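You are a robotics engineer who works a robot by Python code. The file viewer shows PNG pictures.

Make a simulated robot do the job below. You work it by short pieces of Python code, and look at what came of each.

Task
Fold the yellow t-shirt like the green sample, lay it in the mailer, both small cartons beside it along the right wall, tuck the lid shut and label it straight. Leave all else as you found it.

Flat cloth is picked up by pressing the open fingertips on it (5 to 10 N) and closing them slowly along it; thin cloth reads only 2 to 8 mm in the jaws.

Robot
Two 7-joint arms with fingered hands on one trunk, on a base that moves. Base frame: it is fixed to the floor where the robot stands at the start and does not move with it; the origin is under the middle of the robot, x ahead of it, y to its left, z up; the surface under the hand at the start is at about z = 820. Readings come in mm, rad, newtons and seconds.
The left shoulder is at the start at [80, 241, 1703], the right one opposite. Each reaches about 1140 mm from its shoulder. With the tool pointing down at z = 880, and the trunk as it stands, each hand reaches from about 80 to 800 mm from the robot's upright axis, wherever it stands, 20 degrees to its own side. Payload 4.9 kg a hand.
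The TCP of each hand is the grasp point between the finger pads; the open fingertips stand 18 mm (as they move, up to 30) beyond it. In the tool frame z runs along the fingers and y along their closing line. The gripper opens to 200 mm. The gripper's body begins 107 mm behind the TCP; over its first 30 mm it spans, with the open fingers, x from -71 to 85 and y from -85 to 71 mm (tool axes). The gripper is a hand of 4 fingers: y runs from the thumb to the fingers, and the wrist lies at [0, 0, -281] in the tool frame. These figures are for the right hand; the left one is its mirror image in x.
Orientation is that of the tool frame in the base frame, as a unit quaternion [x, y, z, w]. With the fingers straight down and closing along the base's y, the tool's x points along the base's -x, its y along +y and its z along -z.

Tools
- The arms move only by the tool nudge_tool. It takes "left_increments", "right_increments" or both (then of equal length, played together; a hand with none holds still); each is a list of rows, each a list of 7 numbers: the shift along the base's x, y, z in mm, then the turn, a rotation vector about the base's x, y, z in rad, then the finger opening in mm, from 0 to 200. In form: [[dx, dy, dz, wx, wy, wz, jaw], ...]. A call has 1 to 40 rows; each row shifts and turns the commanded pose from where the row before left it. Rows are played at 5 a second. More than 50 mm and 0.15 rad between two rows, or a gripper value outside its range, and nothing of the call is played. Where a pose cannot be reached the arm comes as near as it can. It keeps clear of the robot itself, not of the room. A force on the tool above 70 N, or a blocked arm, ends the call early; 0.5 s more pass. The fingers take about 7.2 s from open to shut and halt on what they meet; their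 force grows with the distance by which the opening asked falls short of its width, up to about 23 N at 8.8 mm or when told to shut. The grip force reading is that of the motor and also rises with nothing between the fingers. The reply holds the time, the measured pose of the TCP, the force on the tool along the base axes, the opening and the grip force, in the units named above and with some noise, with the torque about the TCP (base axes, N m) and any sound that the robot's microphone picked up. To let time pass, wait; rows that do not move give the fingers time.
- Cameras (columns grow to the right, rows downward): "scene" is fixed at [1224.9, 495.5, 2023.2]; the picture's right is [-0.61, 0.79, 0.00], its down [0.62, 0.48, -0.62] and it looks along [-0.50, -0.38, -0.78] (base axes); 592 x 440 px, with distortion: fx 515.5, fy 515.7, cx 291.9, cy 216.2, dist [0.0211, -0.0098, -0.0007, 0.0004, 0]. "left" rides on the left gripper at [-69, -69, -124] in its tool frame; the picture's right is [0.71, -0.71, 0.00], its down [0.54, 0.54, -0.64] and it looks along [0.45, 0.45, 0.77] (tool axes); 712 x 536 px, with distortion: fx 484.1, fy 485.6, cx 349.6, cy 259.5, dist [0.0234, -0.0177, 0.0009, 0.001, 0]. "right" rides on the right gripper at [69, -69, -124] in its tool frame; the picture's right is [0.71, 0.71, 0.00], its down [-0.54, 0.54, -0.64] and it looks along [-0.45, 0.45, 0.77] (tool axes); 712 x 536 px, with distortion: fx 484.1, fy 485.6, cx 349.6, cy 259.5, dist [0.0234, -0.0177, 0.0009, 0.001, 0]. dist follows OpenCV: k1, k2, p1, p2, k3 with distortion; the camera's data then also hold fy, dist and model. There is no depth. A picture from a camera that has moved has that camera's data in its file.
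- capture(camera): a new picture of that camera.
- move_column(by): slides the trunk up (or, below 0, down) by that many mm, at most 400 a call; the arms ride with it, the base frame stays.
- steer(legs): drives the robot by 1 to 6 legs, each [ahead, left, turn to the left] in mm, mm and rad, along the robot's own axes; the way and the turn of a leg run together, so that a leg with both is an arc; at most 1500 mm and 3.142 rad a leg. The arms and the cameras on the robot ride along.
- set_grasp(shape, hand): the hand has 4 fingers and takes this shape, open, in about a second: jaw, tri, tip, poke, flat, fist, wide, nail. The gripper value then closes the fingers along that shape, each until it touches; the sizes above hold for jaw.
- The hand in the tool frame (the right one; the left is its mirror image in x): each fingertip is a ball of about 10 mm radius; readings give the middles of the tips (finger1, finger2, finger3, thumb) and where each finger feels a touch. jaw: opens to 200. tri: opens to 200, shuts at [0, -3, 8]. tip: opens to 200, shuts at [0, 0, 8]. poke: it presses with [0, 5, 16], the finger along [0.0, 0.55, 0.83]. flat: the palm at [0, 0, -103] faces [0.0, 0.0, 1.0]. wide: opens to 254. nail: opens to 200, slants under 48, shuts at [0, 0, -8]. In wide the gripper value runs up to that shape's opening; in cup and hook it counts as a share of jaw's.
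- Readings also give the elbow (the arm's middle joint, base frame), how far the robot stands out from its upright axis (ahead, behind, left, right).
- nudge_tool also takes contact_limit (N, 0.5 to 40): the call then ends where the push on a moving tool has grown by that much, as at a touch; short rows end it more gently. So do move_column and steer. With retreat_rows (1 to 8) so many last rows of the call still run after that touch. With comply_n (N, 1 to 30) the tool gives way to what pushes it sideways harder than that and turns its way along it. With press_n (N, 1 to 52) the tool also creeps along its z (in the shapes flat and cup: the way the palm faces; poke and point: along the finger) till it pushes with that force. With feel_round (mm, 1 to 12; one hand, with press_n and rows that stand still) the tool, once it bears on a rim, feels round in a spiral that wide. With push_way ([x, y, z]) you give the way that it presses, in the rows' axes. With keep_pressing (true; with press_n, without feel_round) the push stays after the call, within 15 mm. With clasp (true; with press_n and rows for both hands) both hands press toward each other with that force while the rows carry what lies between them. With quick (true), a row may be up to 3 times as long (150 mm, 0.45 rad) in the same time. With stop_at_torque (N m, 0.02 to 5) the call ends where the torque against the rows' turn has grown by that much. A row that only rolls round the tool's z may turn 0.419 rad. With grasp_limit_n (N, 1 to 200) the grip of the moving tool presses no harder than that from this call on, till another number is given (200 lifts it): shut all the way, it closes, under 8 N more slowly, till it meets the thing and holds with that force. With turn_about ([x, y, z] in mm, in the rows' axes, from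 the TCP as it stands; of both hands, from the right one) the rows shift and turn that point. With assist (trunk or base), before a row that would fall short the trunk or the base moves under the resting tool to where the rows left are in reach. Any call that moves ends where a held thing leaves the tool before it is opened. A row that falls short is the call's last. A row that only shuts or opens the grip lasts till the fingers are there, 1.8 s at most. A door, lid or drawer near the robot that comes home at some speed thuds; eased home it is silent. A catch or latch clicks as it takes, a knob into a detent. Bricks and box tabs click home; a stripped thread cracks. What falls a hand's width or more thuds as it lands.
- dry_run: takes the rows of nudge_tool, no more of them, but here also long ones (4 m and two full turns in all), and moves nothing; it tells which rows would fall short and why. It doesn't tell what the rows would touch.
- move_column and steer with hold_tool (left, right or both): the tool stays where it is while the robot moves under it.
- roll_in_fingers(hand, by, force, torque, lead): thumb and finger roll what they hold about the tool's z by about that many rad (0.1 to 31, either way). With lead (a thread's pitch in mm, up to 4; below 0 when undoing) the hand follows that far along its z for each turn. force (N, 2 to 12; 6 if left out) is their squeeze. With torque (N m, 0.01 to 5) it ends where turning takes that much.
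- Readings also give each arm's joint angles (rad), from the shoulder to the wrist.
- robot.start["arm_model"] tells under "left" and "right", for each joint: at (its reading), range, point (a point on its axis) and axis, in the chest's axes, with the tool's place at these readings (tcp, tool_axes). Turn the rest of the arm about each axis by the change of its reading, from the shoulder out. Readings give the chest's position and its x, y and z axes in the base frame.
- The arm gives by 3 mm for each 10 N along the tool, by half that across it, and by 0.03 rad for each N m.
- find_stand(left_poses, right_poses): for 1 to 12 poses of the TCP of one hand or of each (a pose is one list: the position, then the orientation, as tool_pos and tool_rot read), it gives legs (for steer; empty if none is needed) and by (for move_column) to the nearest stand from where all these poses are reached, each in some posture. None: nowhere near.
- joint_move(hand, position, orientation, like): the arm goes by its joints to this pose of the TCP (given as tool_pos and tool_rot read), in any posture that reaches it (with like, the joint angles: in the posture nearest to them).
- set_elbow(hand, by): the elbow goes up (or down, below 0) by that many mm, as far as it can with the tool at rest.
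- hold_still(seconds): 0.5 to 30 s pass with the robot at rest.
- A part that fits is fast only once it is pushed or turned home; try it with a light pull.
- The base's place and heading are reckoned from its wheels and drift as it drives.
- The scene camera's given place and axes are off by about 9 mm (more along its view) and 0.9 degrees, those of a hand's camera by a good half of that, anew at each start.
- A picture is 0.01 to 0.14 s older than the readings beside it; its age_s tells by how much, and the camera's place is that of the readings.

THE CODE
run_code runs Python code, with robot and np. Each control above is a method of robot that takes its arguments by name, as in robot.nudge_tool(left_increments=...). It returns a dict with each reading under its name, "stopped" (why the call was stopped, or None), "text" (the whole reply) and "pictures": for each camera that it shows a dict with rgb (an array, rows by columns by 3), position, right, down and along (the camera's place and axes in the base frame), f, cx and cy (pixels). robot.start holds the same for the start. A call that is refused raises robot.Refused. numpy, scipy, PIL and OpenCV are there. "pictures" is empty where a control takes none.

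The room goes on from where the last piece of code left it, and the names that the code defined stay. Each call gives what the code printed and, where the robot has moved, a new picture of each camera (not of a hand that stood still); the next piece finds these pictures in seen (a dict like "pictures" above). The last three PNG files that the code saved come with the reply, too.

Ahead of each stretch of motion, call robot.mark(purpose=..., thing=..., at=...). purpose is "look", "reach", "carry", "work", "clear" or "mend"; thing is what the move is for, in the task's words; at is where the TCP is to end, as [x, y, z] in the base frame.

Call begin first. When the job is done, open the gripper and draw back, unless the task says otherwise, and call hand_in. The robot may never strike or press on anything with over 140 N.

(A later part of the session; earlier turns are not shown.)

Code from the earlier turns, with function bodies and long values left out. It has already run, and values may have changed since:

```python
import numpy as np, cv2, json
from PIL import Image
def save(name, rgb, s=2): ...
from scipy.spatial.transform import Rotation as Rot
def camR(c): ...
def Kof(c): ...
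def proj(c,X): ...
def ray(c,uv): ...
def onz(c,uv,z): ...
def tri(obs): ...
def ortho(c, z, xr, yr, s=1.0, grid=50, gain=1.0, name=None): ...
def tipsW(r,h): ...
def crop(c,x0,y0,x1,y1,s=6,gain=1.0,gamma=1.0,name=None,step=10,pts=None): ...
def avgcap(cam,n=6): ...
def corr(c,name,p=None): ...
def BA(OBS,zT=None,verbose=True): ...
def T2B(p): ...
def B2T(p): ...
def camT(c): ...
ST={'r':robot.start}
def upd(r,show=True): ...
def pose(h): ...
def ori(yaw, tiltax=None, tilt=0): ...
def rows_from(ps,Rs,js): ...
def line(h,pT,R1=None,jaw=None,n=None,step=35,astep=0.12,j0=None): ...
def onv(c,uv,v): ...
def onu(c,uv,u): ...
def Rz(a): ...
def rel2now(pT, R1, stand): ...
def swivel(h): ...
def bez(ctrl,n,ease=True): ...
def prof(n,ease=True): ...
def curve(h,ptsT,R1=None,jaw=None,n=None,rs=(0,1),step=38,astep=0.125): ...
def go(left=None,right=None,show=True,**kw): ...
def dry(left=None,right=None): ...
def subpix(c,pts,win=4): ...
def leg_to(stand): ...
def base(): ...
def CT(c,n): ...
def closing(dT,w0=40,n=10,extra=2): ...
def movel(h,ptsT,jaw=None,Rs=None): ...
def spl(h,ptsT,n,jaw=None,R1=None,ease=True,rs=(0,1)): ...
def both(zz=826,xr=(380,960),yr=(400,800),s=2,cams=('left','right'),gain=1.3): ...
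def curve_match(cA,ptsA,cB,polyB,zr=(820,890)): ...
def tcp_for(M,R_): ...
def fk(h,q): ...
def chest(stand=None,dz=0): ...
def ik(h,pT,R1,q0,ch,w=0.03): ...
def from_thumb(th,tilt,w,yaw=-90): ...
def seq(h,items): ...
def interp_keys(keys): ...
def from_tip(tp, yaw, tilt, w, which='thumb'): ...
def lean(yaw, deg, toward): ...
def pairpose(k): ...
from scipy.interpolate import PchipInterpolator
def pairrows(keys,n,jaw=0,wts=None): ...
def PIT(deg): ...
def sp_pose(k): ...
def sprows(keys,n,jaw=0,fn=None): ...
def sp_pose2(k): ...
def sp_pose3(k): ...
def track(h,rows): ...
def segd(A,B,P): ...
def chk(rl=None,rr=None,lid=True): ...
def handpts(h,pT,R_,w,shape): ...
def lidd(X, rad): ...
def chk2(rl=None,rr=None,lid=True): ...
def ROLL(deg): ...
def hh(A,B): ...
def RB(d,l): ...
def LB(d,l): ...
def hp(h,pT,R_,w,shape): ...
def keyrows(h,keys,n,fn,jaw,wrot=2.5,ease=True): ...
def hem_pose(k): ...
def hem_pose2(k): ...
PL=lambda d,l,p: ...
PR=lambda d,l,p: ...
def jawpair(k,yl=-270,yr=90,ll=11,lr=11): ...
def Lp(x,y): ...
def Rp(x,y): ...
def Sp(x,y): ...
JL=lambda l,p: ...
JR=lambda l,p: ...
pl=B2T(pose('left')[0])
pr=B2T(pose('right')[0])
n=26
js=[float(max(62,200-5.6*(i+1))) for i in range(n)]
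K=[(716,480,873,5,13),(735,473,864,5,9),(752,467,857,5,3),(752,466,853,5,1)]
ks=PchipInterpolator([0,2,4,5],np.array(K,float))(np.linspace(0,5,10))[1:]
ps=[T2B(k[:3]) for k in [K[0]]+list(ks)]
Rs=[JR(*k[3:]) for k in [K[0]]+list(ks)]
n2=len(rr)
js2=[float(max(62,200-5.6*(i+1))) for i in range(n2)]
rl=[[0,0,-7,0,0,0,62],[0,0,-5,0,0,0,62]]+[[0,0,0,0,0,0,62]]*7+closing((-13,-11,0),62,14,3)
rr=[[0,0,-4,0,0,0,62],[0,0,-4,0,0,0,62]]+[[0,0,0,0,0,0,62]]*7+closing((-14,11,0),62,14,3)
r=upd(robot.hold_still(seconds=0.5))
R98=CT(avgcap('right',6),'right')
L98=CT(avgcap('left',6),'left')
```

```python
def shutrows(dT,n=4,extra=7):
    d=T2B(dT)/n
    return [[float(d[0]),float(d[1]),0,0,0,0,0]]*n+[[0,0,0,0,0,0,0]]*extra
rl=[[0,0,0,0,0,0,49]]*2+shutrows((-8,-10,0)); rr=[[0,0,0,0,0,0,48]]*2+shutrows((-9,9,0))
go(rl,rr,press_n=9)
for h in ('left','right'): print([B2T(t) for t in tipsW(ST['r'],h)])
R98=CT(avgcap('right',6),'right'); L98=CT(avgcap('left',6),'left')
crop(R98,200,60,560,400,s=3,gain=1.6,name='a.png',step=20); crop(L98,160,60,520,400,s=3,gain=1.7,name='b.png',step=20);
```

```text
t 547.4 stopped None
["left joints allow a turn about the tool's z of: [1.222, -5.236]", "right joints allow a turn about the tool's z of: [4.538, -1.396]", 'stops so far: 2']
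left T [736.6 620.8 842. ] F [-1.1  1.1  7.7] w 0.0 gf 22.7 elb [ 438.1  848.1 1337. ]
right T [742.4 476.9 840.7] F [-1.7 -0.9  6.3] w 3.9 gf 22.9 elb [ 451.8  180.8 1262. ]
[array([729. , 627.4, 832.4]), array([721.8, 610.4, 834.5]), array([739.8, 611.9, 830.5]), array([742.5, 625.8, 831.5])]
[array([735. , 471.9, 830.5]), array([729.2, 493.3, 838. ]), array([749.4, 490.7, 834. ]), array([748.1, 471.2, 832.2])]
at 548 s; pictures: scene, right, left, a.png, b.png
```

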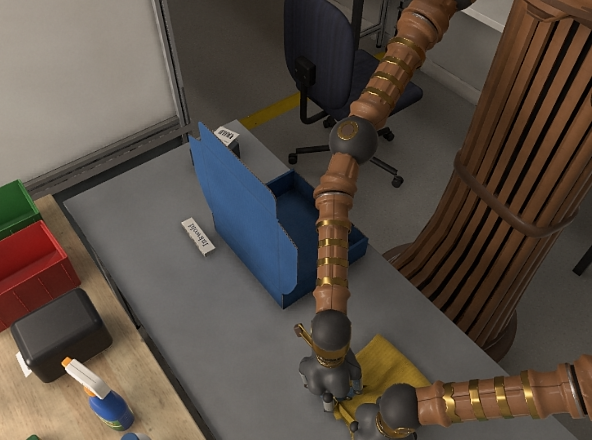

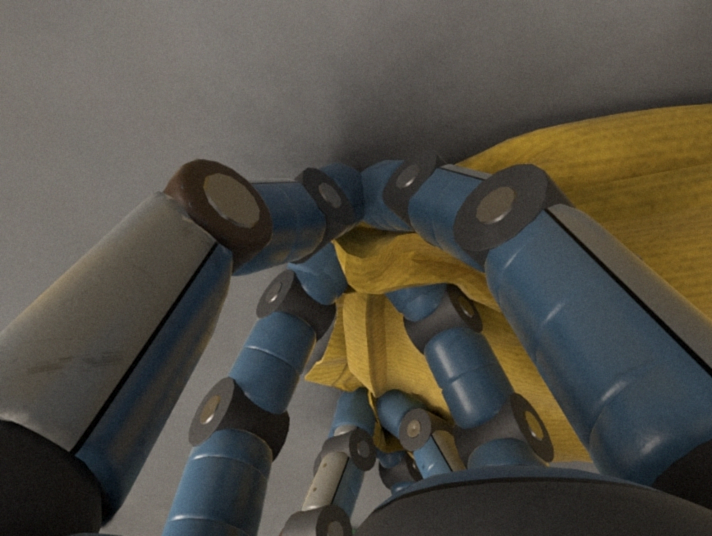

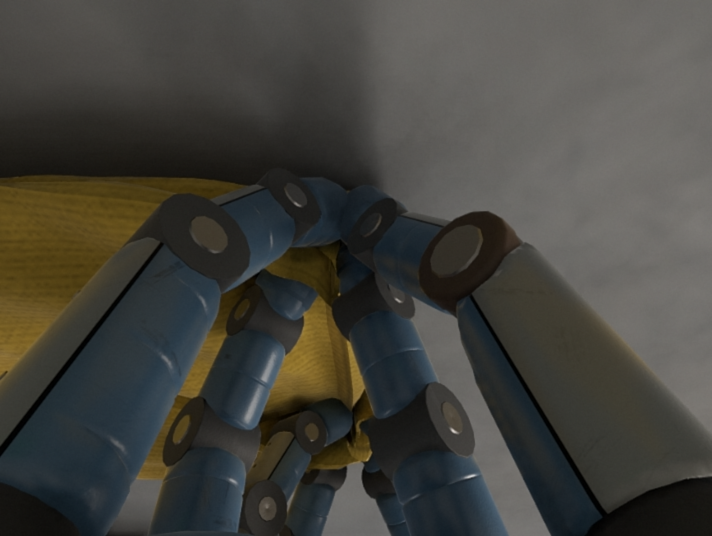

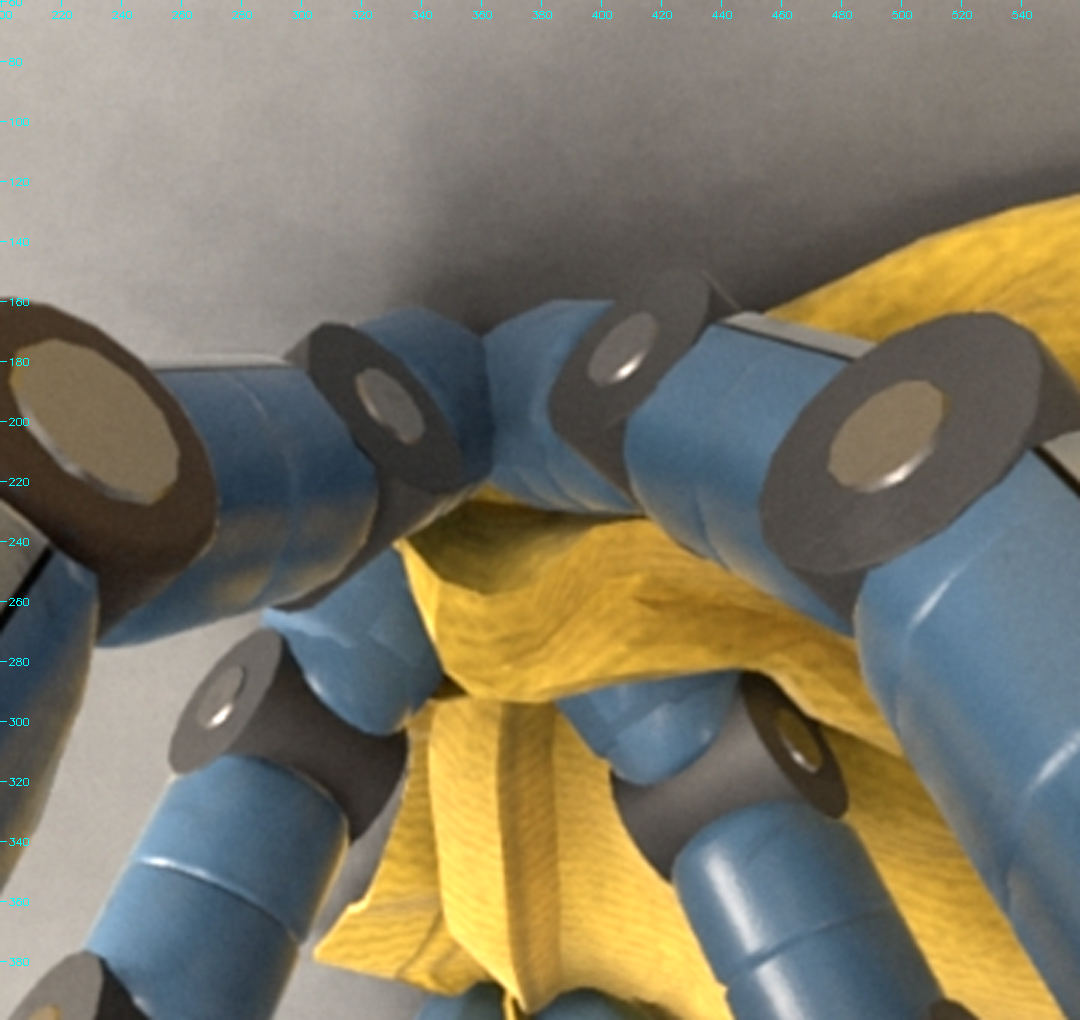

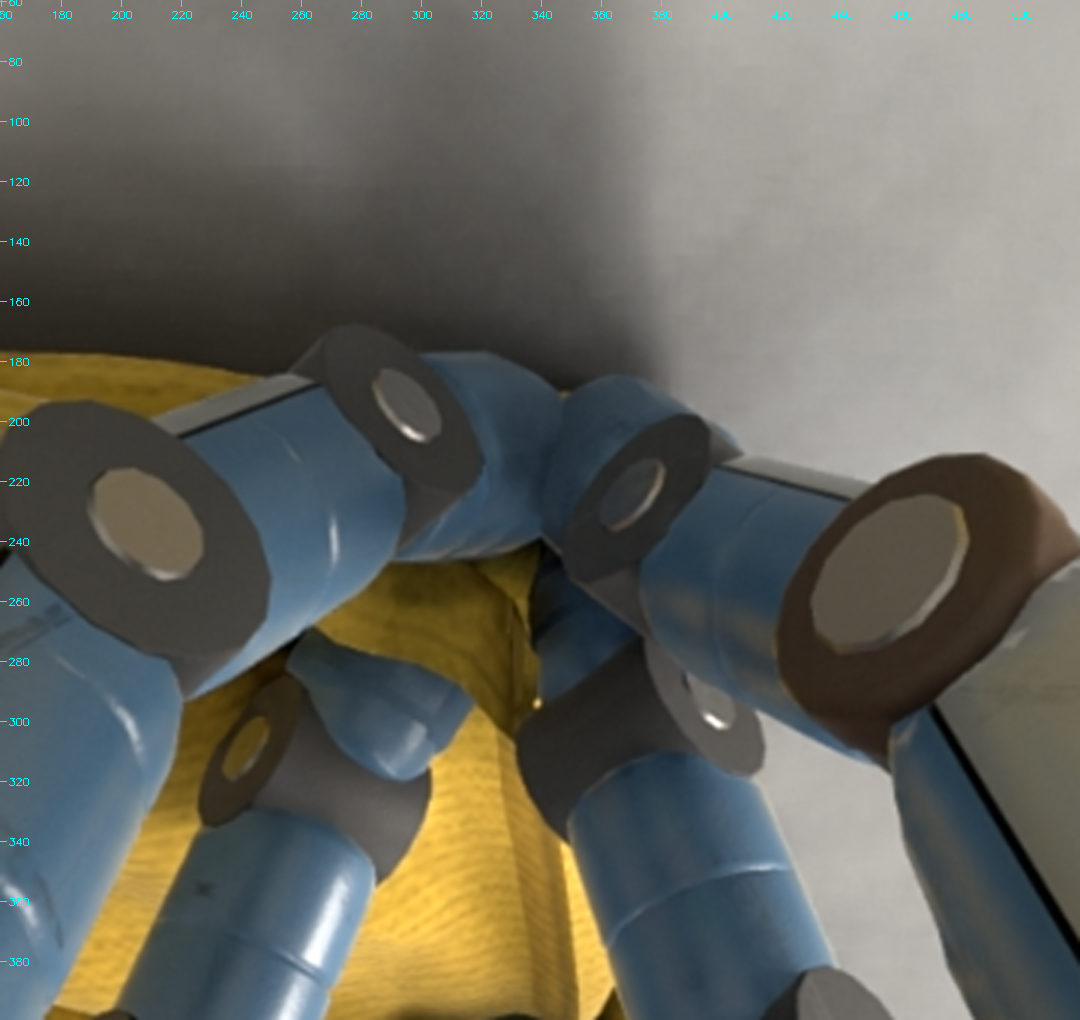

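```python
def jp(k):
    cu,cv,cz,phi,s,pit=k
    d=np.array([np.cos(np.radians(phi)),np.sin(np.radians(phi)),0]); c=np.array([cu,cv,cz])
    Q=Rot.from_rotvec([0,0,np.radians(phi-90)])
    return (c+d*s/2,Q*JL(5,pit)),(c-d*s/2,Q*JR(5,pit))
robot.mark(purpose='carry',thing='folded yellow t-shirt',at=list(map(float,T2B((640,75,1030)))))
rl,rr=sprows([(739.5,548.9,841.5,92.3,144,0.5),(735,549,870,92,144,0.5),(712,548,925,91,145,1)],9,0,jp)
if chk2(rl,rr):
    go(rl,rr)
    S99=CT(avgcap('scene',8),'scene'); crop(S99,290,320,460,440,s=7,gain=1.5,name='a.png',step=20)
```

```text
left n 9 elbow v 851 884 end [ 422.  884. 1390.] lid 350 err 0.0 step 12 0.039
right n 9 elbow v 117 187 end [ 477.  117. 1286.] lid 87 err 0.0 step 12 0.042
hand-hand 32 at 3 hand-lid {'left': 277, 'right': 62} lowest {'left': 826, 'right': 826}
t 550.0 stopped None
["left joints allow a turn about the tool's z of: [1.396, -5.236]", "right joints allow a turn about the tool's z of: [4.538, -1.571]", 'stops so far: 2']
left T [710.2 620.7 920.9] F [-2.   1.1  0. ] w 0.0 gf 23.0 elb [ 418.5  881.4 1392. ]
right T [711.8 475.7 921.6] F [ 0.3  1.4 -1.2] w 3.9 gf 22.7 elb [ 475.9  108.5 1284. ]
at 550 s; pictures: scene, right, left, a.png
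```

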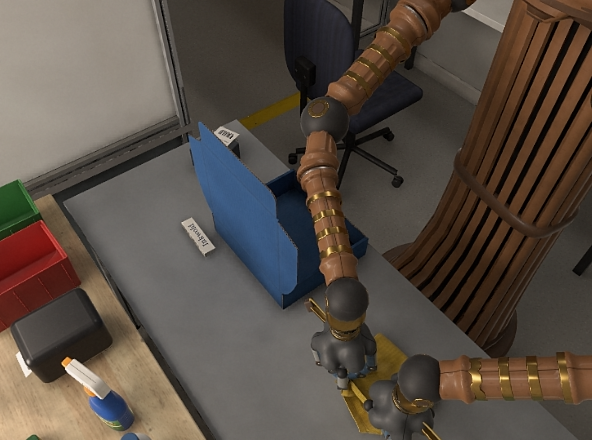

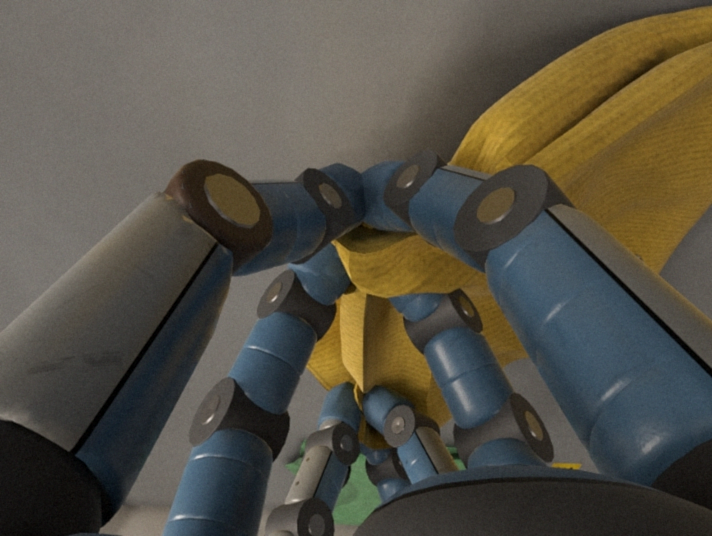

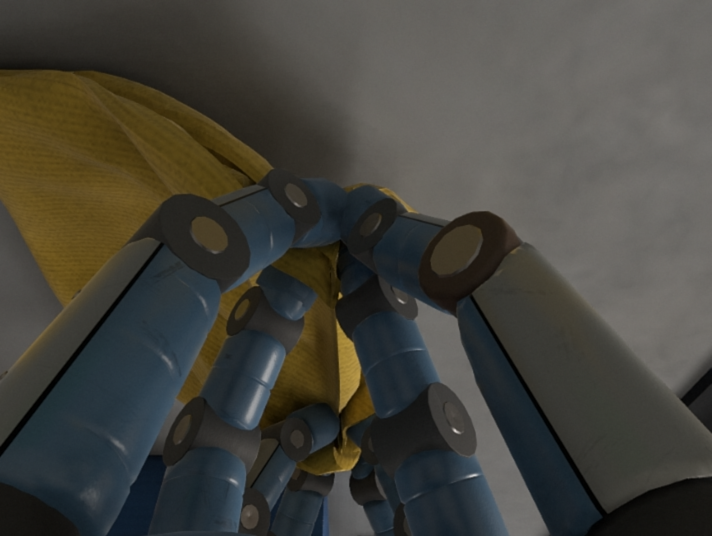

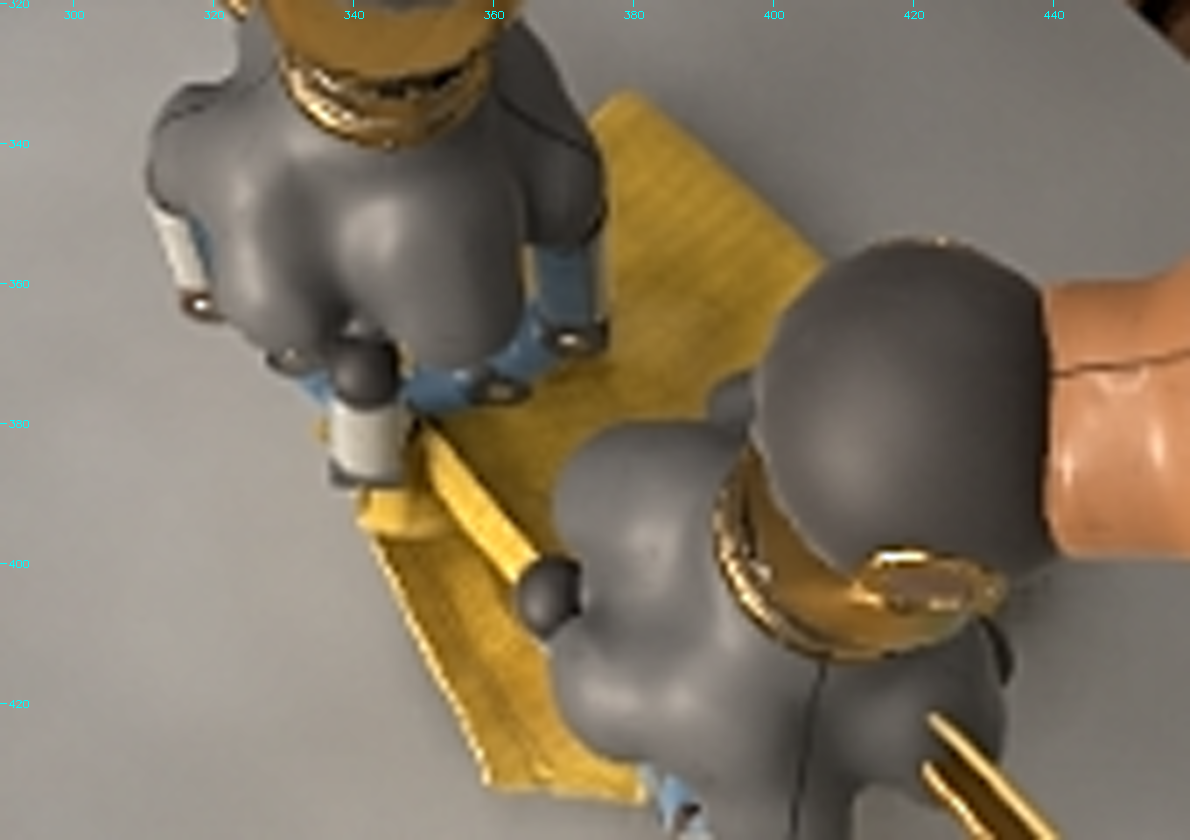

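```python
R99=CT(avgcap('right',8),'right'); L99=CT(avgcap('left',8),'left')
crop(R99,280,270,440,450,s=6,gain=1.8,name='a.png',step=20); crop(L99,200,110,450,300,s=4.5,gain=2.2,name='b.png',step=20)
for px in [(359.3,432),(381.5,434),(342.5,396)]:
    print(px,[onz(S99,[px],z)[0] for z in (825,850,875,900,915)])
print(tri([(R99,(326,389)),(S99,(359.3,432))]))
print(proj(S99,[B2T(t) for t in tipsW(ST['r'],'left')]))
```

```text
(359.3, 432) [array([742. , 584.8, 825. ]), array([748.8, 588.8, 850. ]), array([755.7, 592.8, 875. ]), array([762.5, 596.8, 900. ]), array([766.7, 599.1, 915. ])]
(381.5, 434) [array([705. , 618.3, 825. ]), array([712.6, 621.6, 850. ]), array([720.3, 624.9, 875. ]), array([727.9, 628.2, 900. ]), array([732.4, 630.1, 915. ])]
(342.5, 396) [array([718.8, 500.1, 825. ]), array([726.1, 505.9, 850. ]), array([733.5, 511.6, 875. ]), array([740.8, 517.3, 900. ]), array([745.2, 520.7, 915. ])]
(array([743.4, 599.5, 900.6]), [18.9, 18.9])
[[390.64418777 424.42651952]
 [387.44388393 415.47645417]
 [381.64734815 422.02377361]
 [385.46933069 428.03207925]]
at 550 s; pictures: a.png, b.png
```

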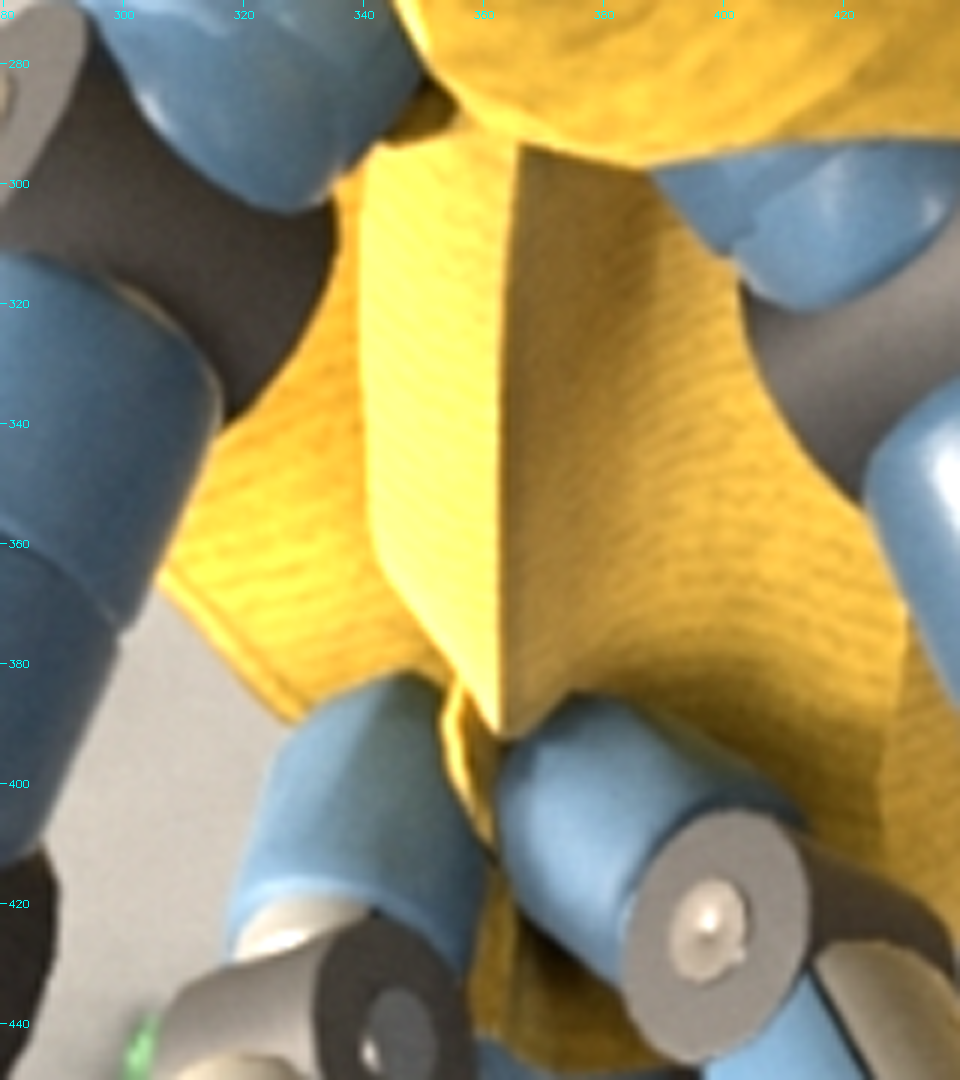

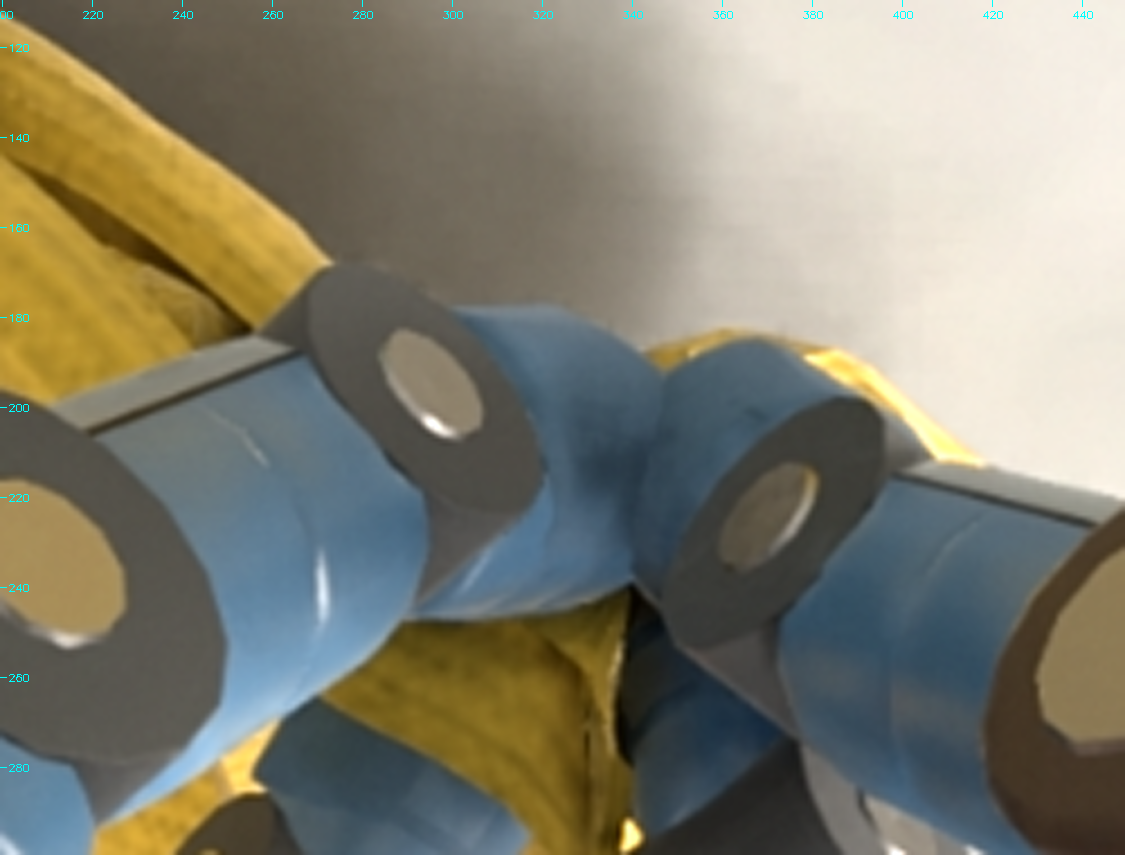

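```python
for p in [(362,183),(385,187),(345,187)]:
    print(p,tri([(L99,p),(S99,(381.5,434))]))
for p in [(305,363),(298,355),(290,348)]:
    print(p,tri([(R99,p),(S99,(359.3,432))]))
print([B2T(t) for t in tipsW(ST['r'],'left')])
print([B2T(t) for t in tipsW(ST['r'],'right')])
for z in (825,850,875,900): print(z,proj(R99,onz(S99,[(359.3,432),(381.5,434)],z)).round(),proj(L99,onz(S99,[(359.3,432),(381.5,434)],z)).round())
```

```text
(362, 183) (array([719.7, 624. , 885.4]), [4.2, 4.2])
(385, 187) (array([725.1, 626.7, 894.4]), [1.1, 1.1])
(345, 187) (array([716. , 622.5, 883.5]), [7.3, 7.3])
(305, 363) (array([748.2, 597.3, 888.9]), [11.2, 11.2])
(298, 355) (array([749.9, 596.3, 885.4]), [8.7, 8.7])
(290, 348) (array([751.9, 595.4, 882.6]), [5.9, 5.9])
[array([702.5, 627.2, 911.3]), array([695.6, 610. , 913.3]), array([713.6, 611.8, 909.3]), array([716.1, 625.8, 910.5])]
[array([703.4, 471.2, 912.6]), array([698.3, 491.8, 918.8]), array([718.1, 490.3, 915.4]), array([717.7, 470.2, 913.2])]
825 [[306. 257.]
 [363. 294.]] [[406. 173.]
 [336. 112.]]
850 [[291. 292.]
 [351. 327.]] [[426. 196.]
 [352. 133.]]
875 [[275. 330.]
 [338. 363.]] [[449. 224.]
 [372. 159.]]
900 [[256. 372.]
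 [323. 404.]] [[477. 257.]
 [397. 191.]]
at 550 s; pictures: none, as the robot has not moved
```

```python
rl,rr=sprows([(711,548.2,921.5,90.6,145,1),(670,545,985,90,146,1),(615,530,1040,88,146,1),(575,505,1085,86,146,1)],15,0,jp)
if chk2(rl,rr):
    go(rl,rr)
    S100=CT(avgcap('scene',8),'scene'); crop(S100,300,260,500,440,s=6,gain=1.5,name='a.png',step=20)
```

```text
left n 15 elbow v 888 930 end [ 364.  930. 1504.] lid 342 err 0.0 step 16 0.012
right n 15 elbow v 2 111 end [ 490.    2. 1325.] lid 108 err 0.0 step 17 0.009
hand-hand 34 at 0 hand-lid {'left': 248, 'right': 58} lowest {'left': 907, 'right': 907}
t 553.6 stopped None
["left joints allow a turn about the tool's z of: [1.571, -4.363]", "right joints allow a turn about the tool's z of: [4.014, -2.269]", 'stops so far: 2']
left T [ 579.5  577.9 1085.4] F [-1.1  0.3  0.9] w 0.0 gf 23.4 elb [ 355.6  927.6 1510. ]
right T [ 571.   432.7 1085.3] F [-0.5  1.1 -3.1] w 3.9 gf 23.3 elb [ 487.7   -1.9 1324. ]
at 555 s; pictures: scene, right, left, a.png
```

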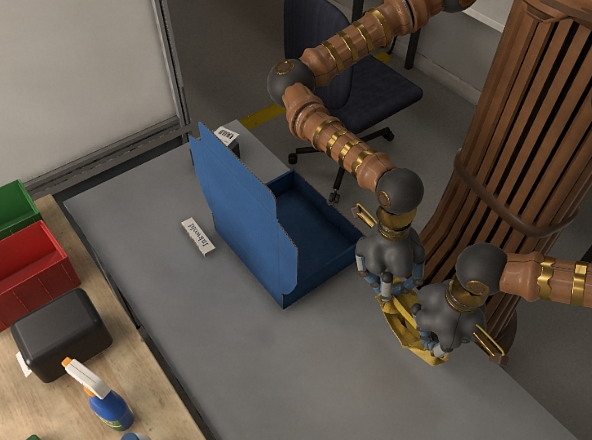

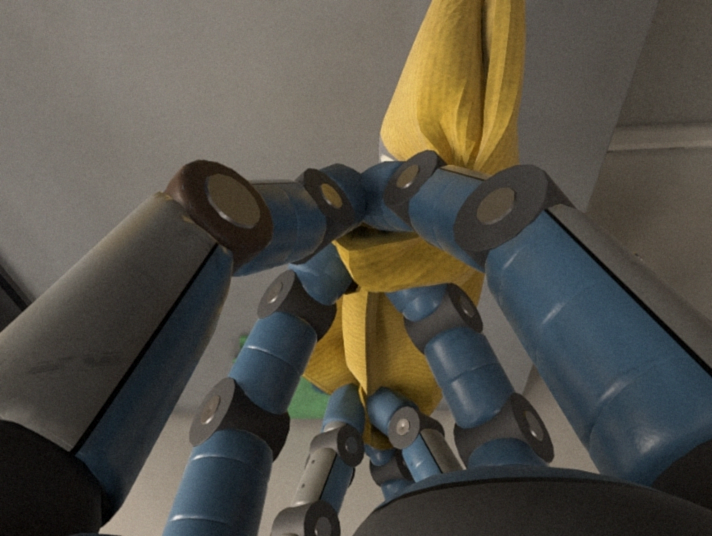

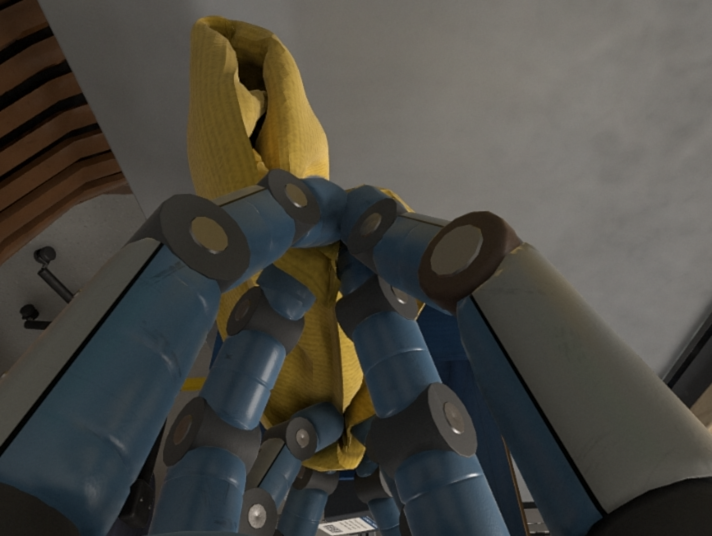

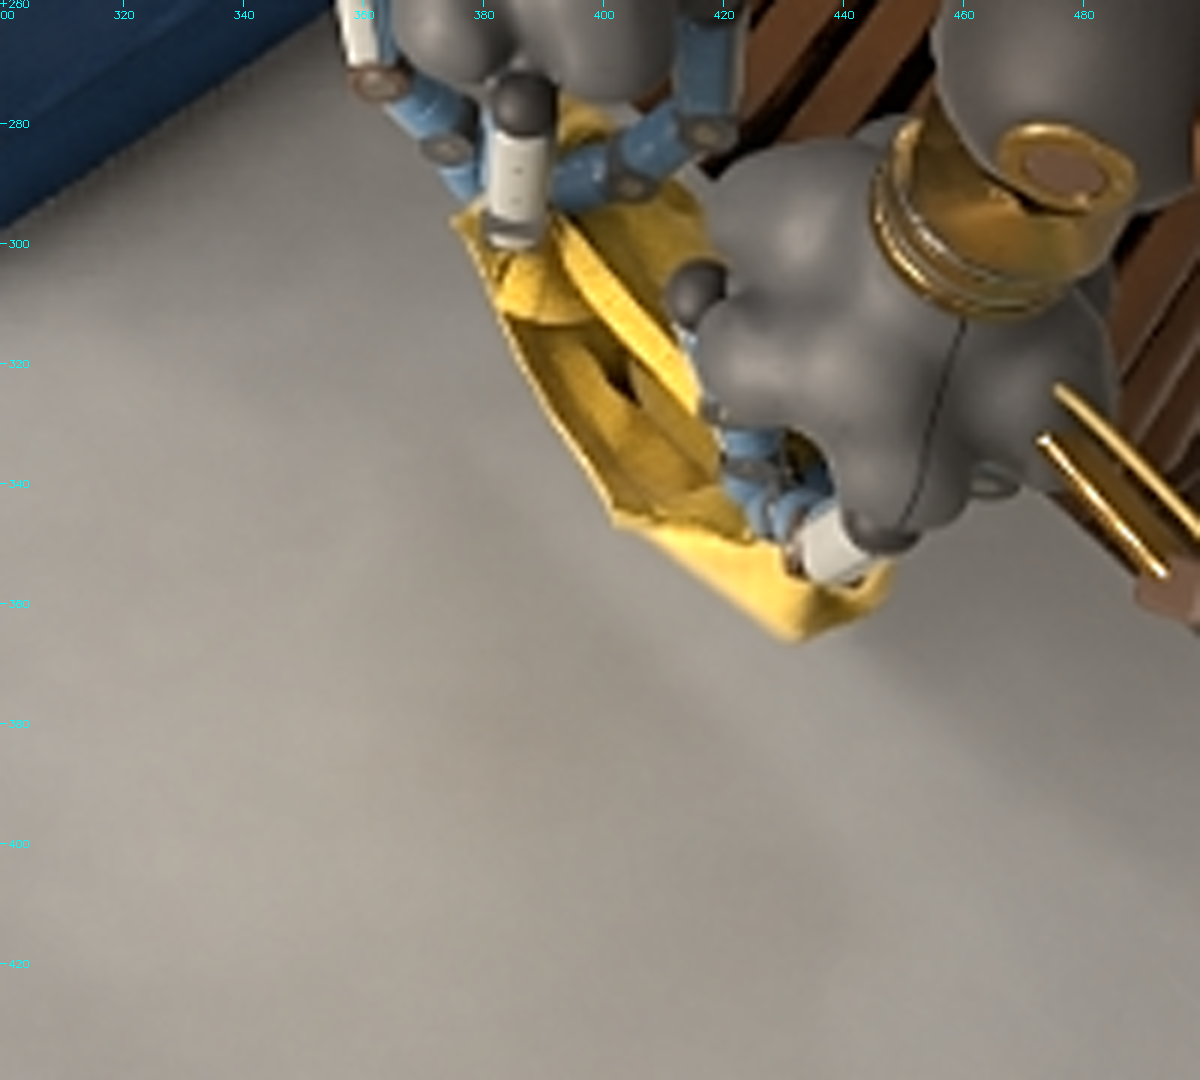

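```python
L100=CT(avgcap('left',6),'left'); R100=CT(avgcap('right',6),'right')
for v_ in (585,600,615):
    print(v_,onv(L100,[(197,22),(215,16),(268,32),(190,150),(328,150)],v_).tolist())
for v_ in (410,425):
    print(v_,onv(R100,[(432,2),(525,2),(380,135),(520,150)],v_).tolist())
print(onz(S100,[(432,366),(447,358)],880),onz(S100,[(432,366),(447,358)],980))
print(L100['position'],R100['position'])
```

```text
585 [[488.3, 585.0, 881.4], [498.1, 585.0, 873.1], [535.8, 585.0, 907.9], [517.4, 585.0, 1030.4], [573.5, 585.0, 1037.5]]
600 [[502.9, 600.0, 928.4], [511.3, 600.0, 921.2], [543.4, 600.0, 950.9], [527.7, 600.0, 1055.5], [575.6, 600.0, 1061.5]]
615 [[517.5, 615.0, 975.3], [524.4, 615.0, 969.4], [551.1, 615.0, 994.0], [538.0, 615.0, 1080.5], [577.7, 615.0, 1085.5]]
410 [[535.3, 410.0, 947.5], [493.5, 410.0, 956.3], [562.3, 410.0, 1064.7], [521.5, 410.0, 1076.9]]
425 [[530.3, 425.0, 901.3], [480.9, 425.0, 911.7], [562.3, 425.0, 1039.9], [514.0, 425.0, 1054.3]]
[[522.3 586.1 880. ]
 [479.5 593.8 880. ]] [[569.9 602.7 980. ]
 [530.8 609.8 980. ]]
[ 587.61977842  687.16020468 1201.0830661 ] [ 562.63538785  327.63595301 1201.22562655]
at 555 s; pictures: none, as the robot has not moved
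```

```python
robot.mark(purpose='carry',thing='folded yellow t-shirt',at=list(map(float,T2B((660,85,1040)))))
upd(robot.move_column(by=150),False)
leg=leg_to((19,69,0.0)); print(leg)
upd(robot.steer(legs=[leg])); print(base())
S101=CT(avgcap('scene',6),'scene'); L101=CT(avgcap('left',4),'left'); R101=CT(avgcap('right',4),'right')
```

```text
[17.204286385172736, -244.72346424861303, 0.1453992339727882]
t 559.5 stopped None
['stops so far: 2']
left T [ 537.3  410.2 1235.9] F [-1.3 -0.2 -0.5] w 0.0 gf 22.8 elb [ 266.3  726.2 1661. ]
right T [ 549.3  264.8 1235.6] F [ 0.7 -0.  -2.3] w 3.9 gf 24.0 elb [ 528.6 -175.2 1476. ]
(array([18.1, 72.8]), 0.03)
at 560 s; pictures: scene, right, left
```

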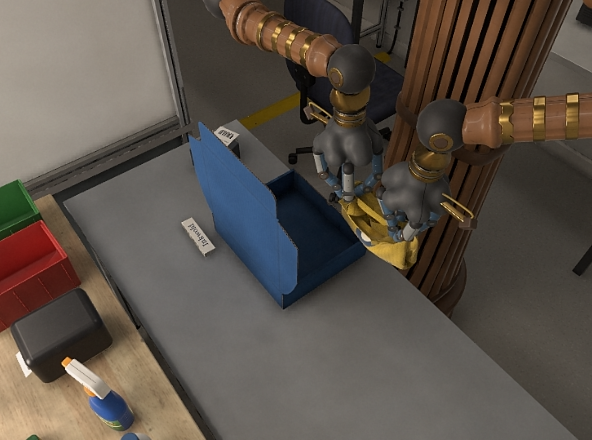

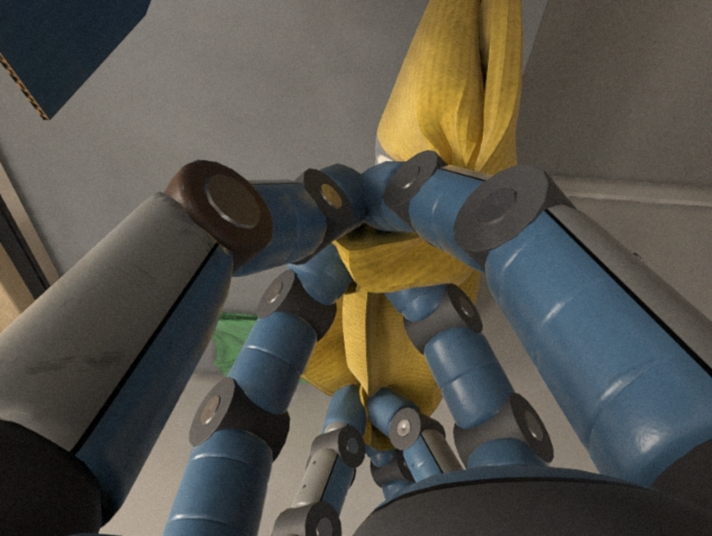

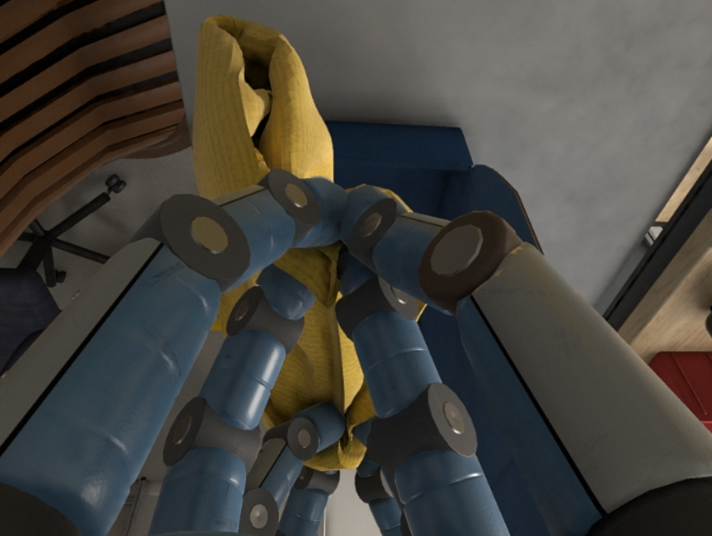

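```python
def overlay(c,segs,name,s=2,gain=1.6,box=None):
    im=np.clip(np.asarray(c['rgb'],float)*gain,0,255).astype(np.uint8); im=cv2.resize(im,None,fx=s,fy=s,interpolation=cv2.INTER_CUBIC)
    for a,b in segs:
        P_=proj(c,np.linspace(a,b,20)); P_=P_[(np.abs(P_)<3000).all(1)]
        if len(P_)>1: cv2.polylines(im,[((P_+.5)*s).astype(np.int32)],False,(255,60,60),1,cv2.LINE_AA)
    if box: im=im[box[1]*s:box[3]*s,box[0]*s:box[2]*s]
    Image.fromarray(im).save(name)
def boxsegs(u0=398,u1=692,v0=-110,v1=227,z0=821,z1=898):
    C=[(u0,v0),(u1,v0),(u1,v1),(u0,v1)]; S_=[]
    for i in range(4):
        a,b=C[i],C[(i+1)%4]; S_+=[((*a,z0),(*b,z0)),((*a,z1),(*b,z1)),((*a,z0),(*a,z1))]
    S_+=[((690,215,898),(690,215,1183)),((690,-100,898),(690,-100,1183)),((690,215,1183),(690,-100,1183)),((690,288,915),(690,288,1160))]
    return S_
overlay(L101,boxsegs(),'a.png',s=3,gain=2.2,box=(300,80,620,400)); overlay(S101,boxsegs(),'b.png',s=4,gain=1.5,box=(170,110,440,330))
print(onz(L101,[(466,127)],821),onz(L101,[(472,166)],898))
keys=[(543.3,337.5,1235.7,94.7,146,1),(560,230,1205,93,146,20),(600,115,1150,91,146,50),(640,85,1085,90,146,70),(655,85,1055,90,146,75)]
rl,rr=sprows(keys,22,0,jp); print(chk2(rl,rr))
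```

```text
[[697.7 230.  821. ]] [[691.5 225.5 898. ]]
left n 22 elbow v 538 725 end [ 388.  538. 1341.] lid 210 err 0.0 step 19 0.076
right n 22 elbow v -380 -182 end [ 438. -345. 1369.] lid 210 err 0.0 step 19 0.076
hand-hand 34 at 5 hand-lid {'left': 13, 'right': 13} lowest {'left': 1013, 'right': 1013}
True
at 560 s; pictures: scene, a.png, b.png
```

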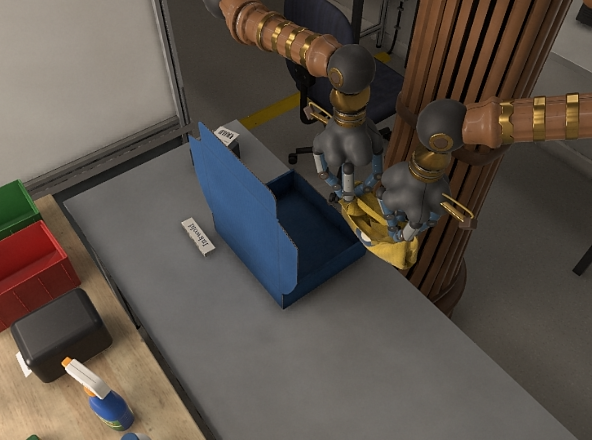

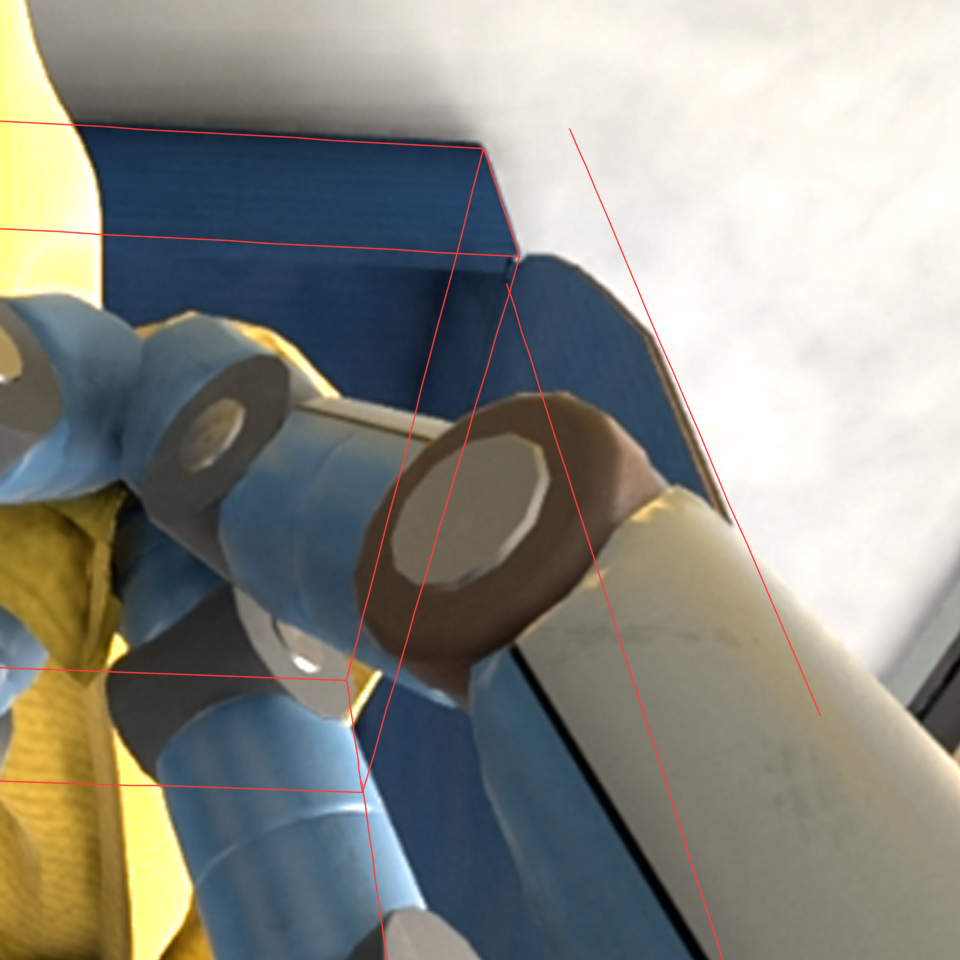

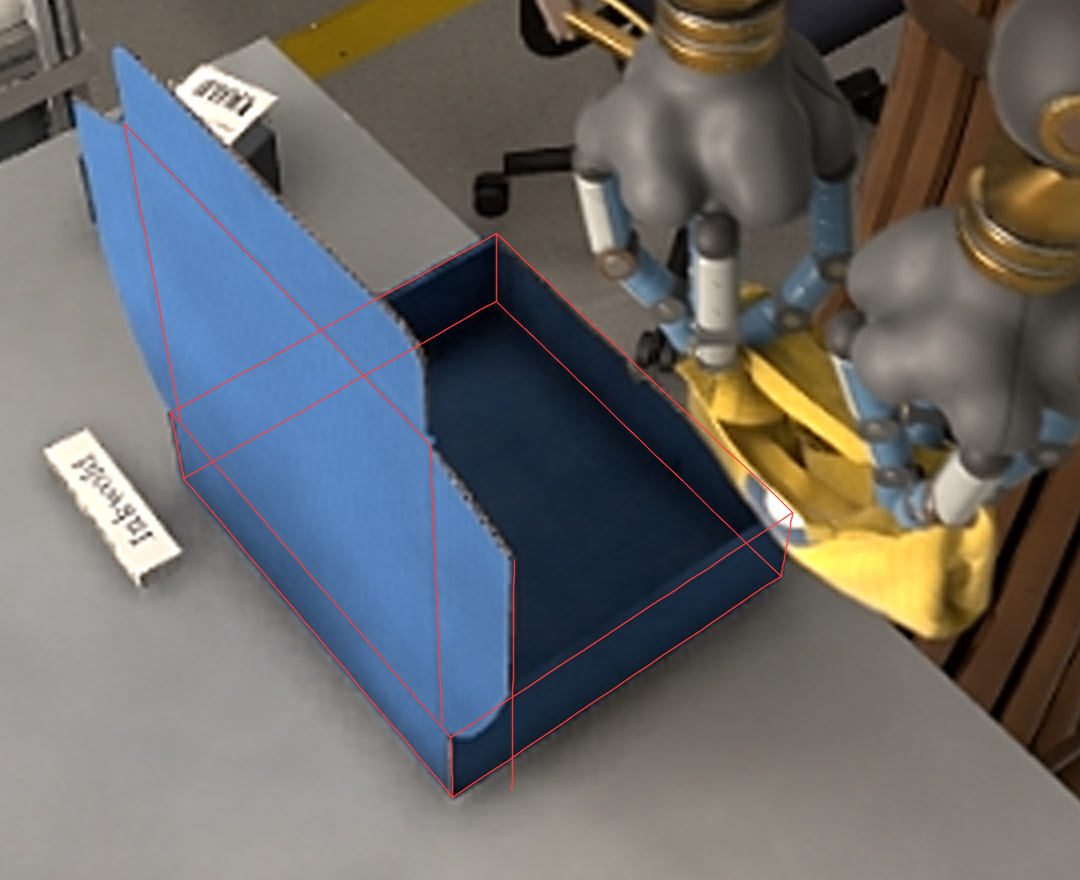

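```python
keys=[(543.3,337.5,1235.7,94.7,146,1),(555,230,1210,93,146,20),(590,115,1165,91,146,48),(632,85,1100,90,146,68),(648,85,1062,90,146,75)]
rl,rr=sprows(keys,24,0,jp)
if chk2(rl,rr):
    go(rl,rr)
    S102=CT(avgcap('scene',6),'scene'); L102=CT(avgcap('left',4),'left'); R102=CT(avgcap('right',4),'right')
    overlay(L102,boxsegs(402,686,-100,217,823),'a.png',s=2,gain=2.0); overlay(R102,boxsegs(402,686,-100,217,823),'b.png',s=2,gain=2.0)
```

```text
left n 24 elbow v 537 726 end [ 395.  537. 1349.] lid 216 err 0.0 step 17 0.068
right n 24 elbow v -384 -181 end [ 440. -346. 1373.] lid 216 err 0.0 step 17 0.068
hand-hand 34 at 14 hand-lid {'left': 20, 'right': 20} lowest {'left': 1020, 'right': 1020}
t 566.0 stopped None
["left joints allow a turn about the tool's z of: [2.967, -4.014]", "right joints allow a turn about the tool's z of: [4.014, -2.967]", 'stops so far: 2']
left T [ 647.4  158.6 1061.8] F [-3.4  0.4  1. ] w 0.0 gf 22.9 elb [ 392.5  537.  1350. ]
right T [ 647.8   14.2 1061.3] F [ 0.  -4.2 -0.7] w 3.9 gf 23.2 elb [ 436.2 -347.4 1369. ]
at 567 s; pictures: scene, right, left, a.png, b.png
```

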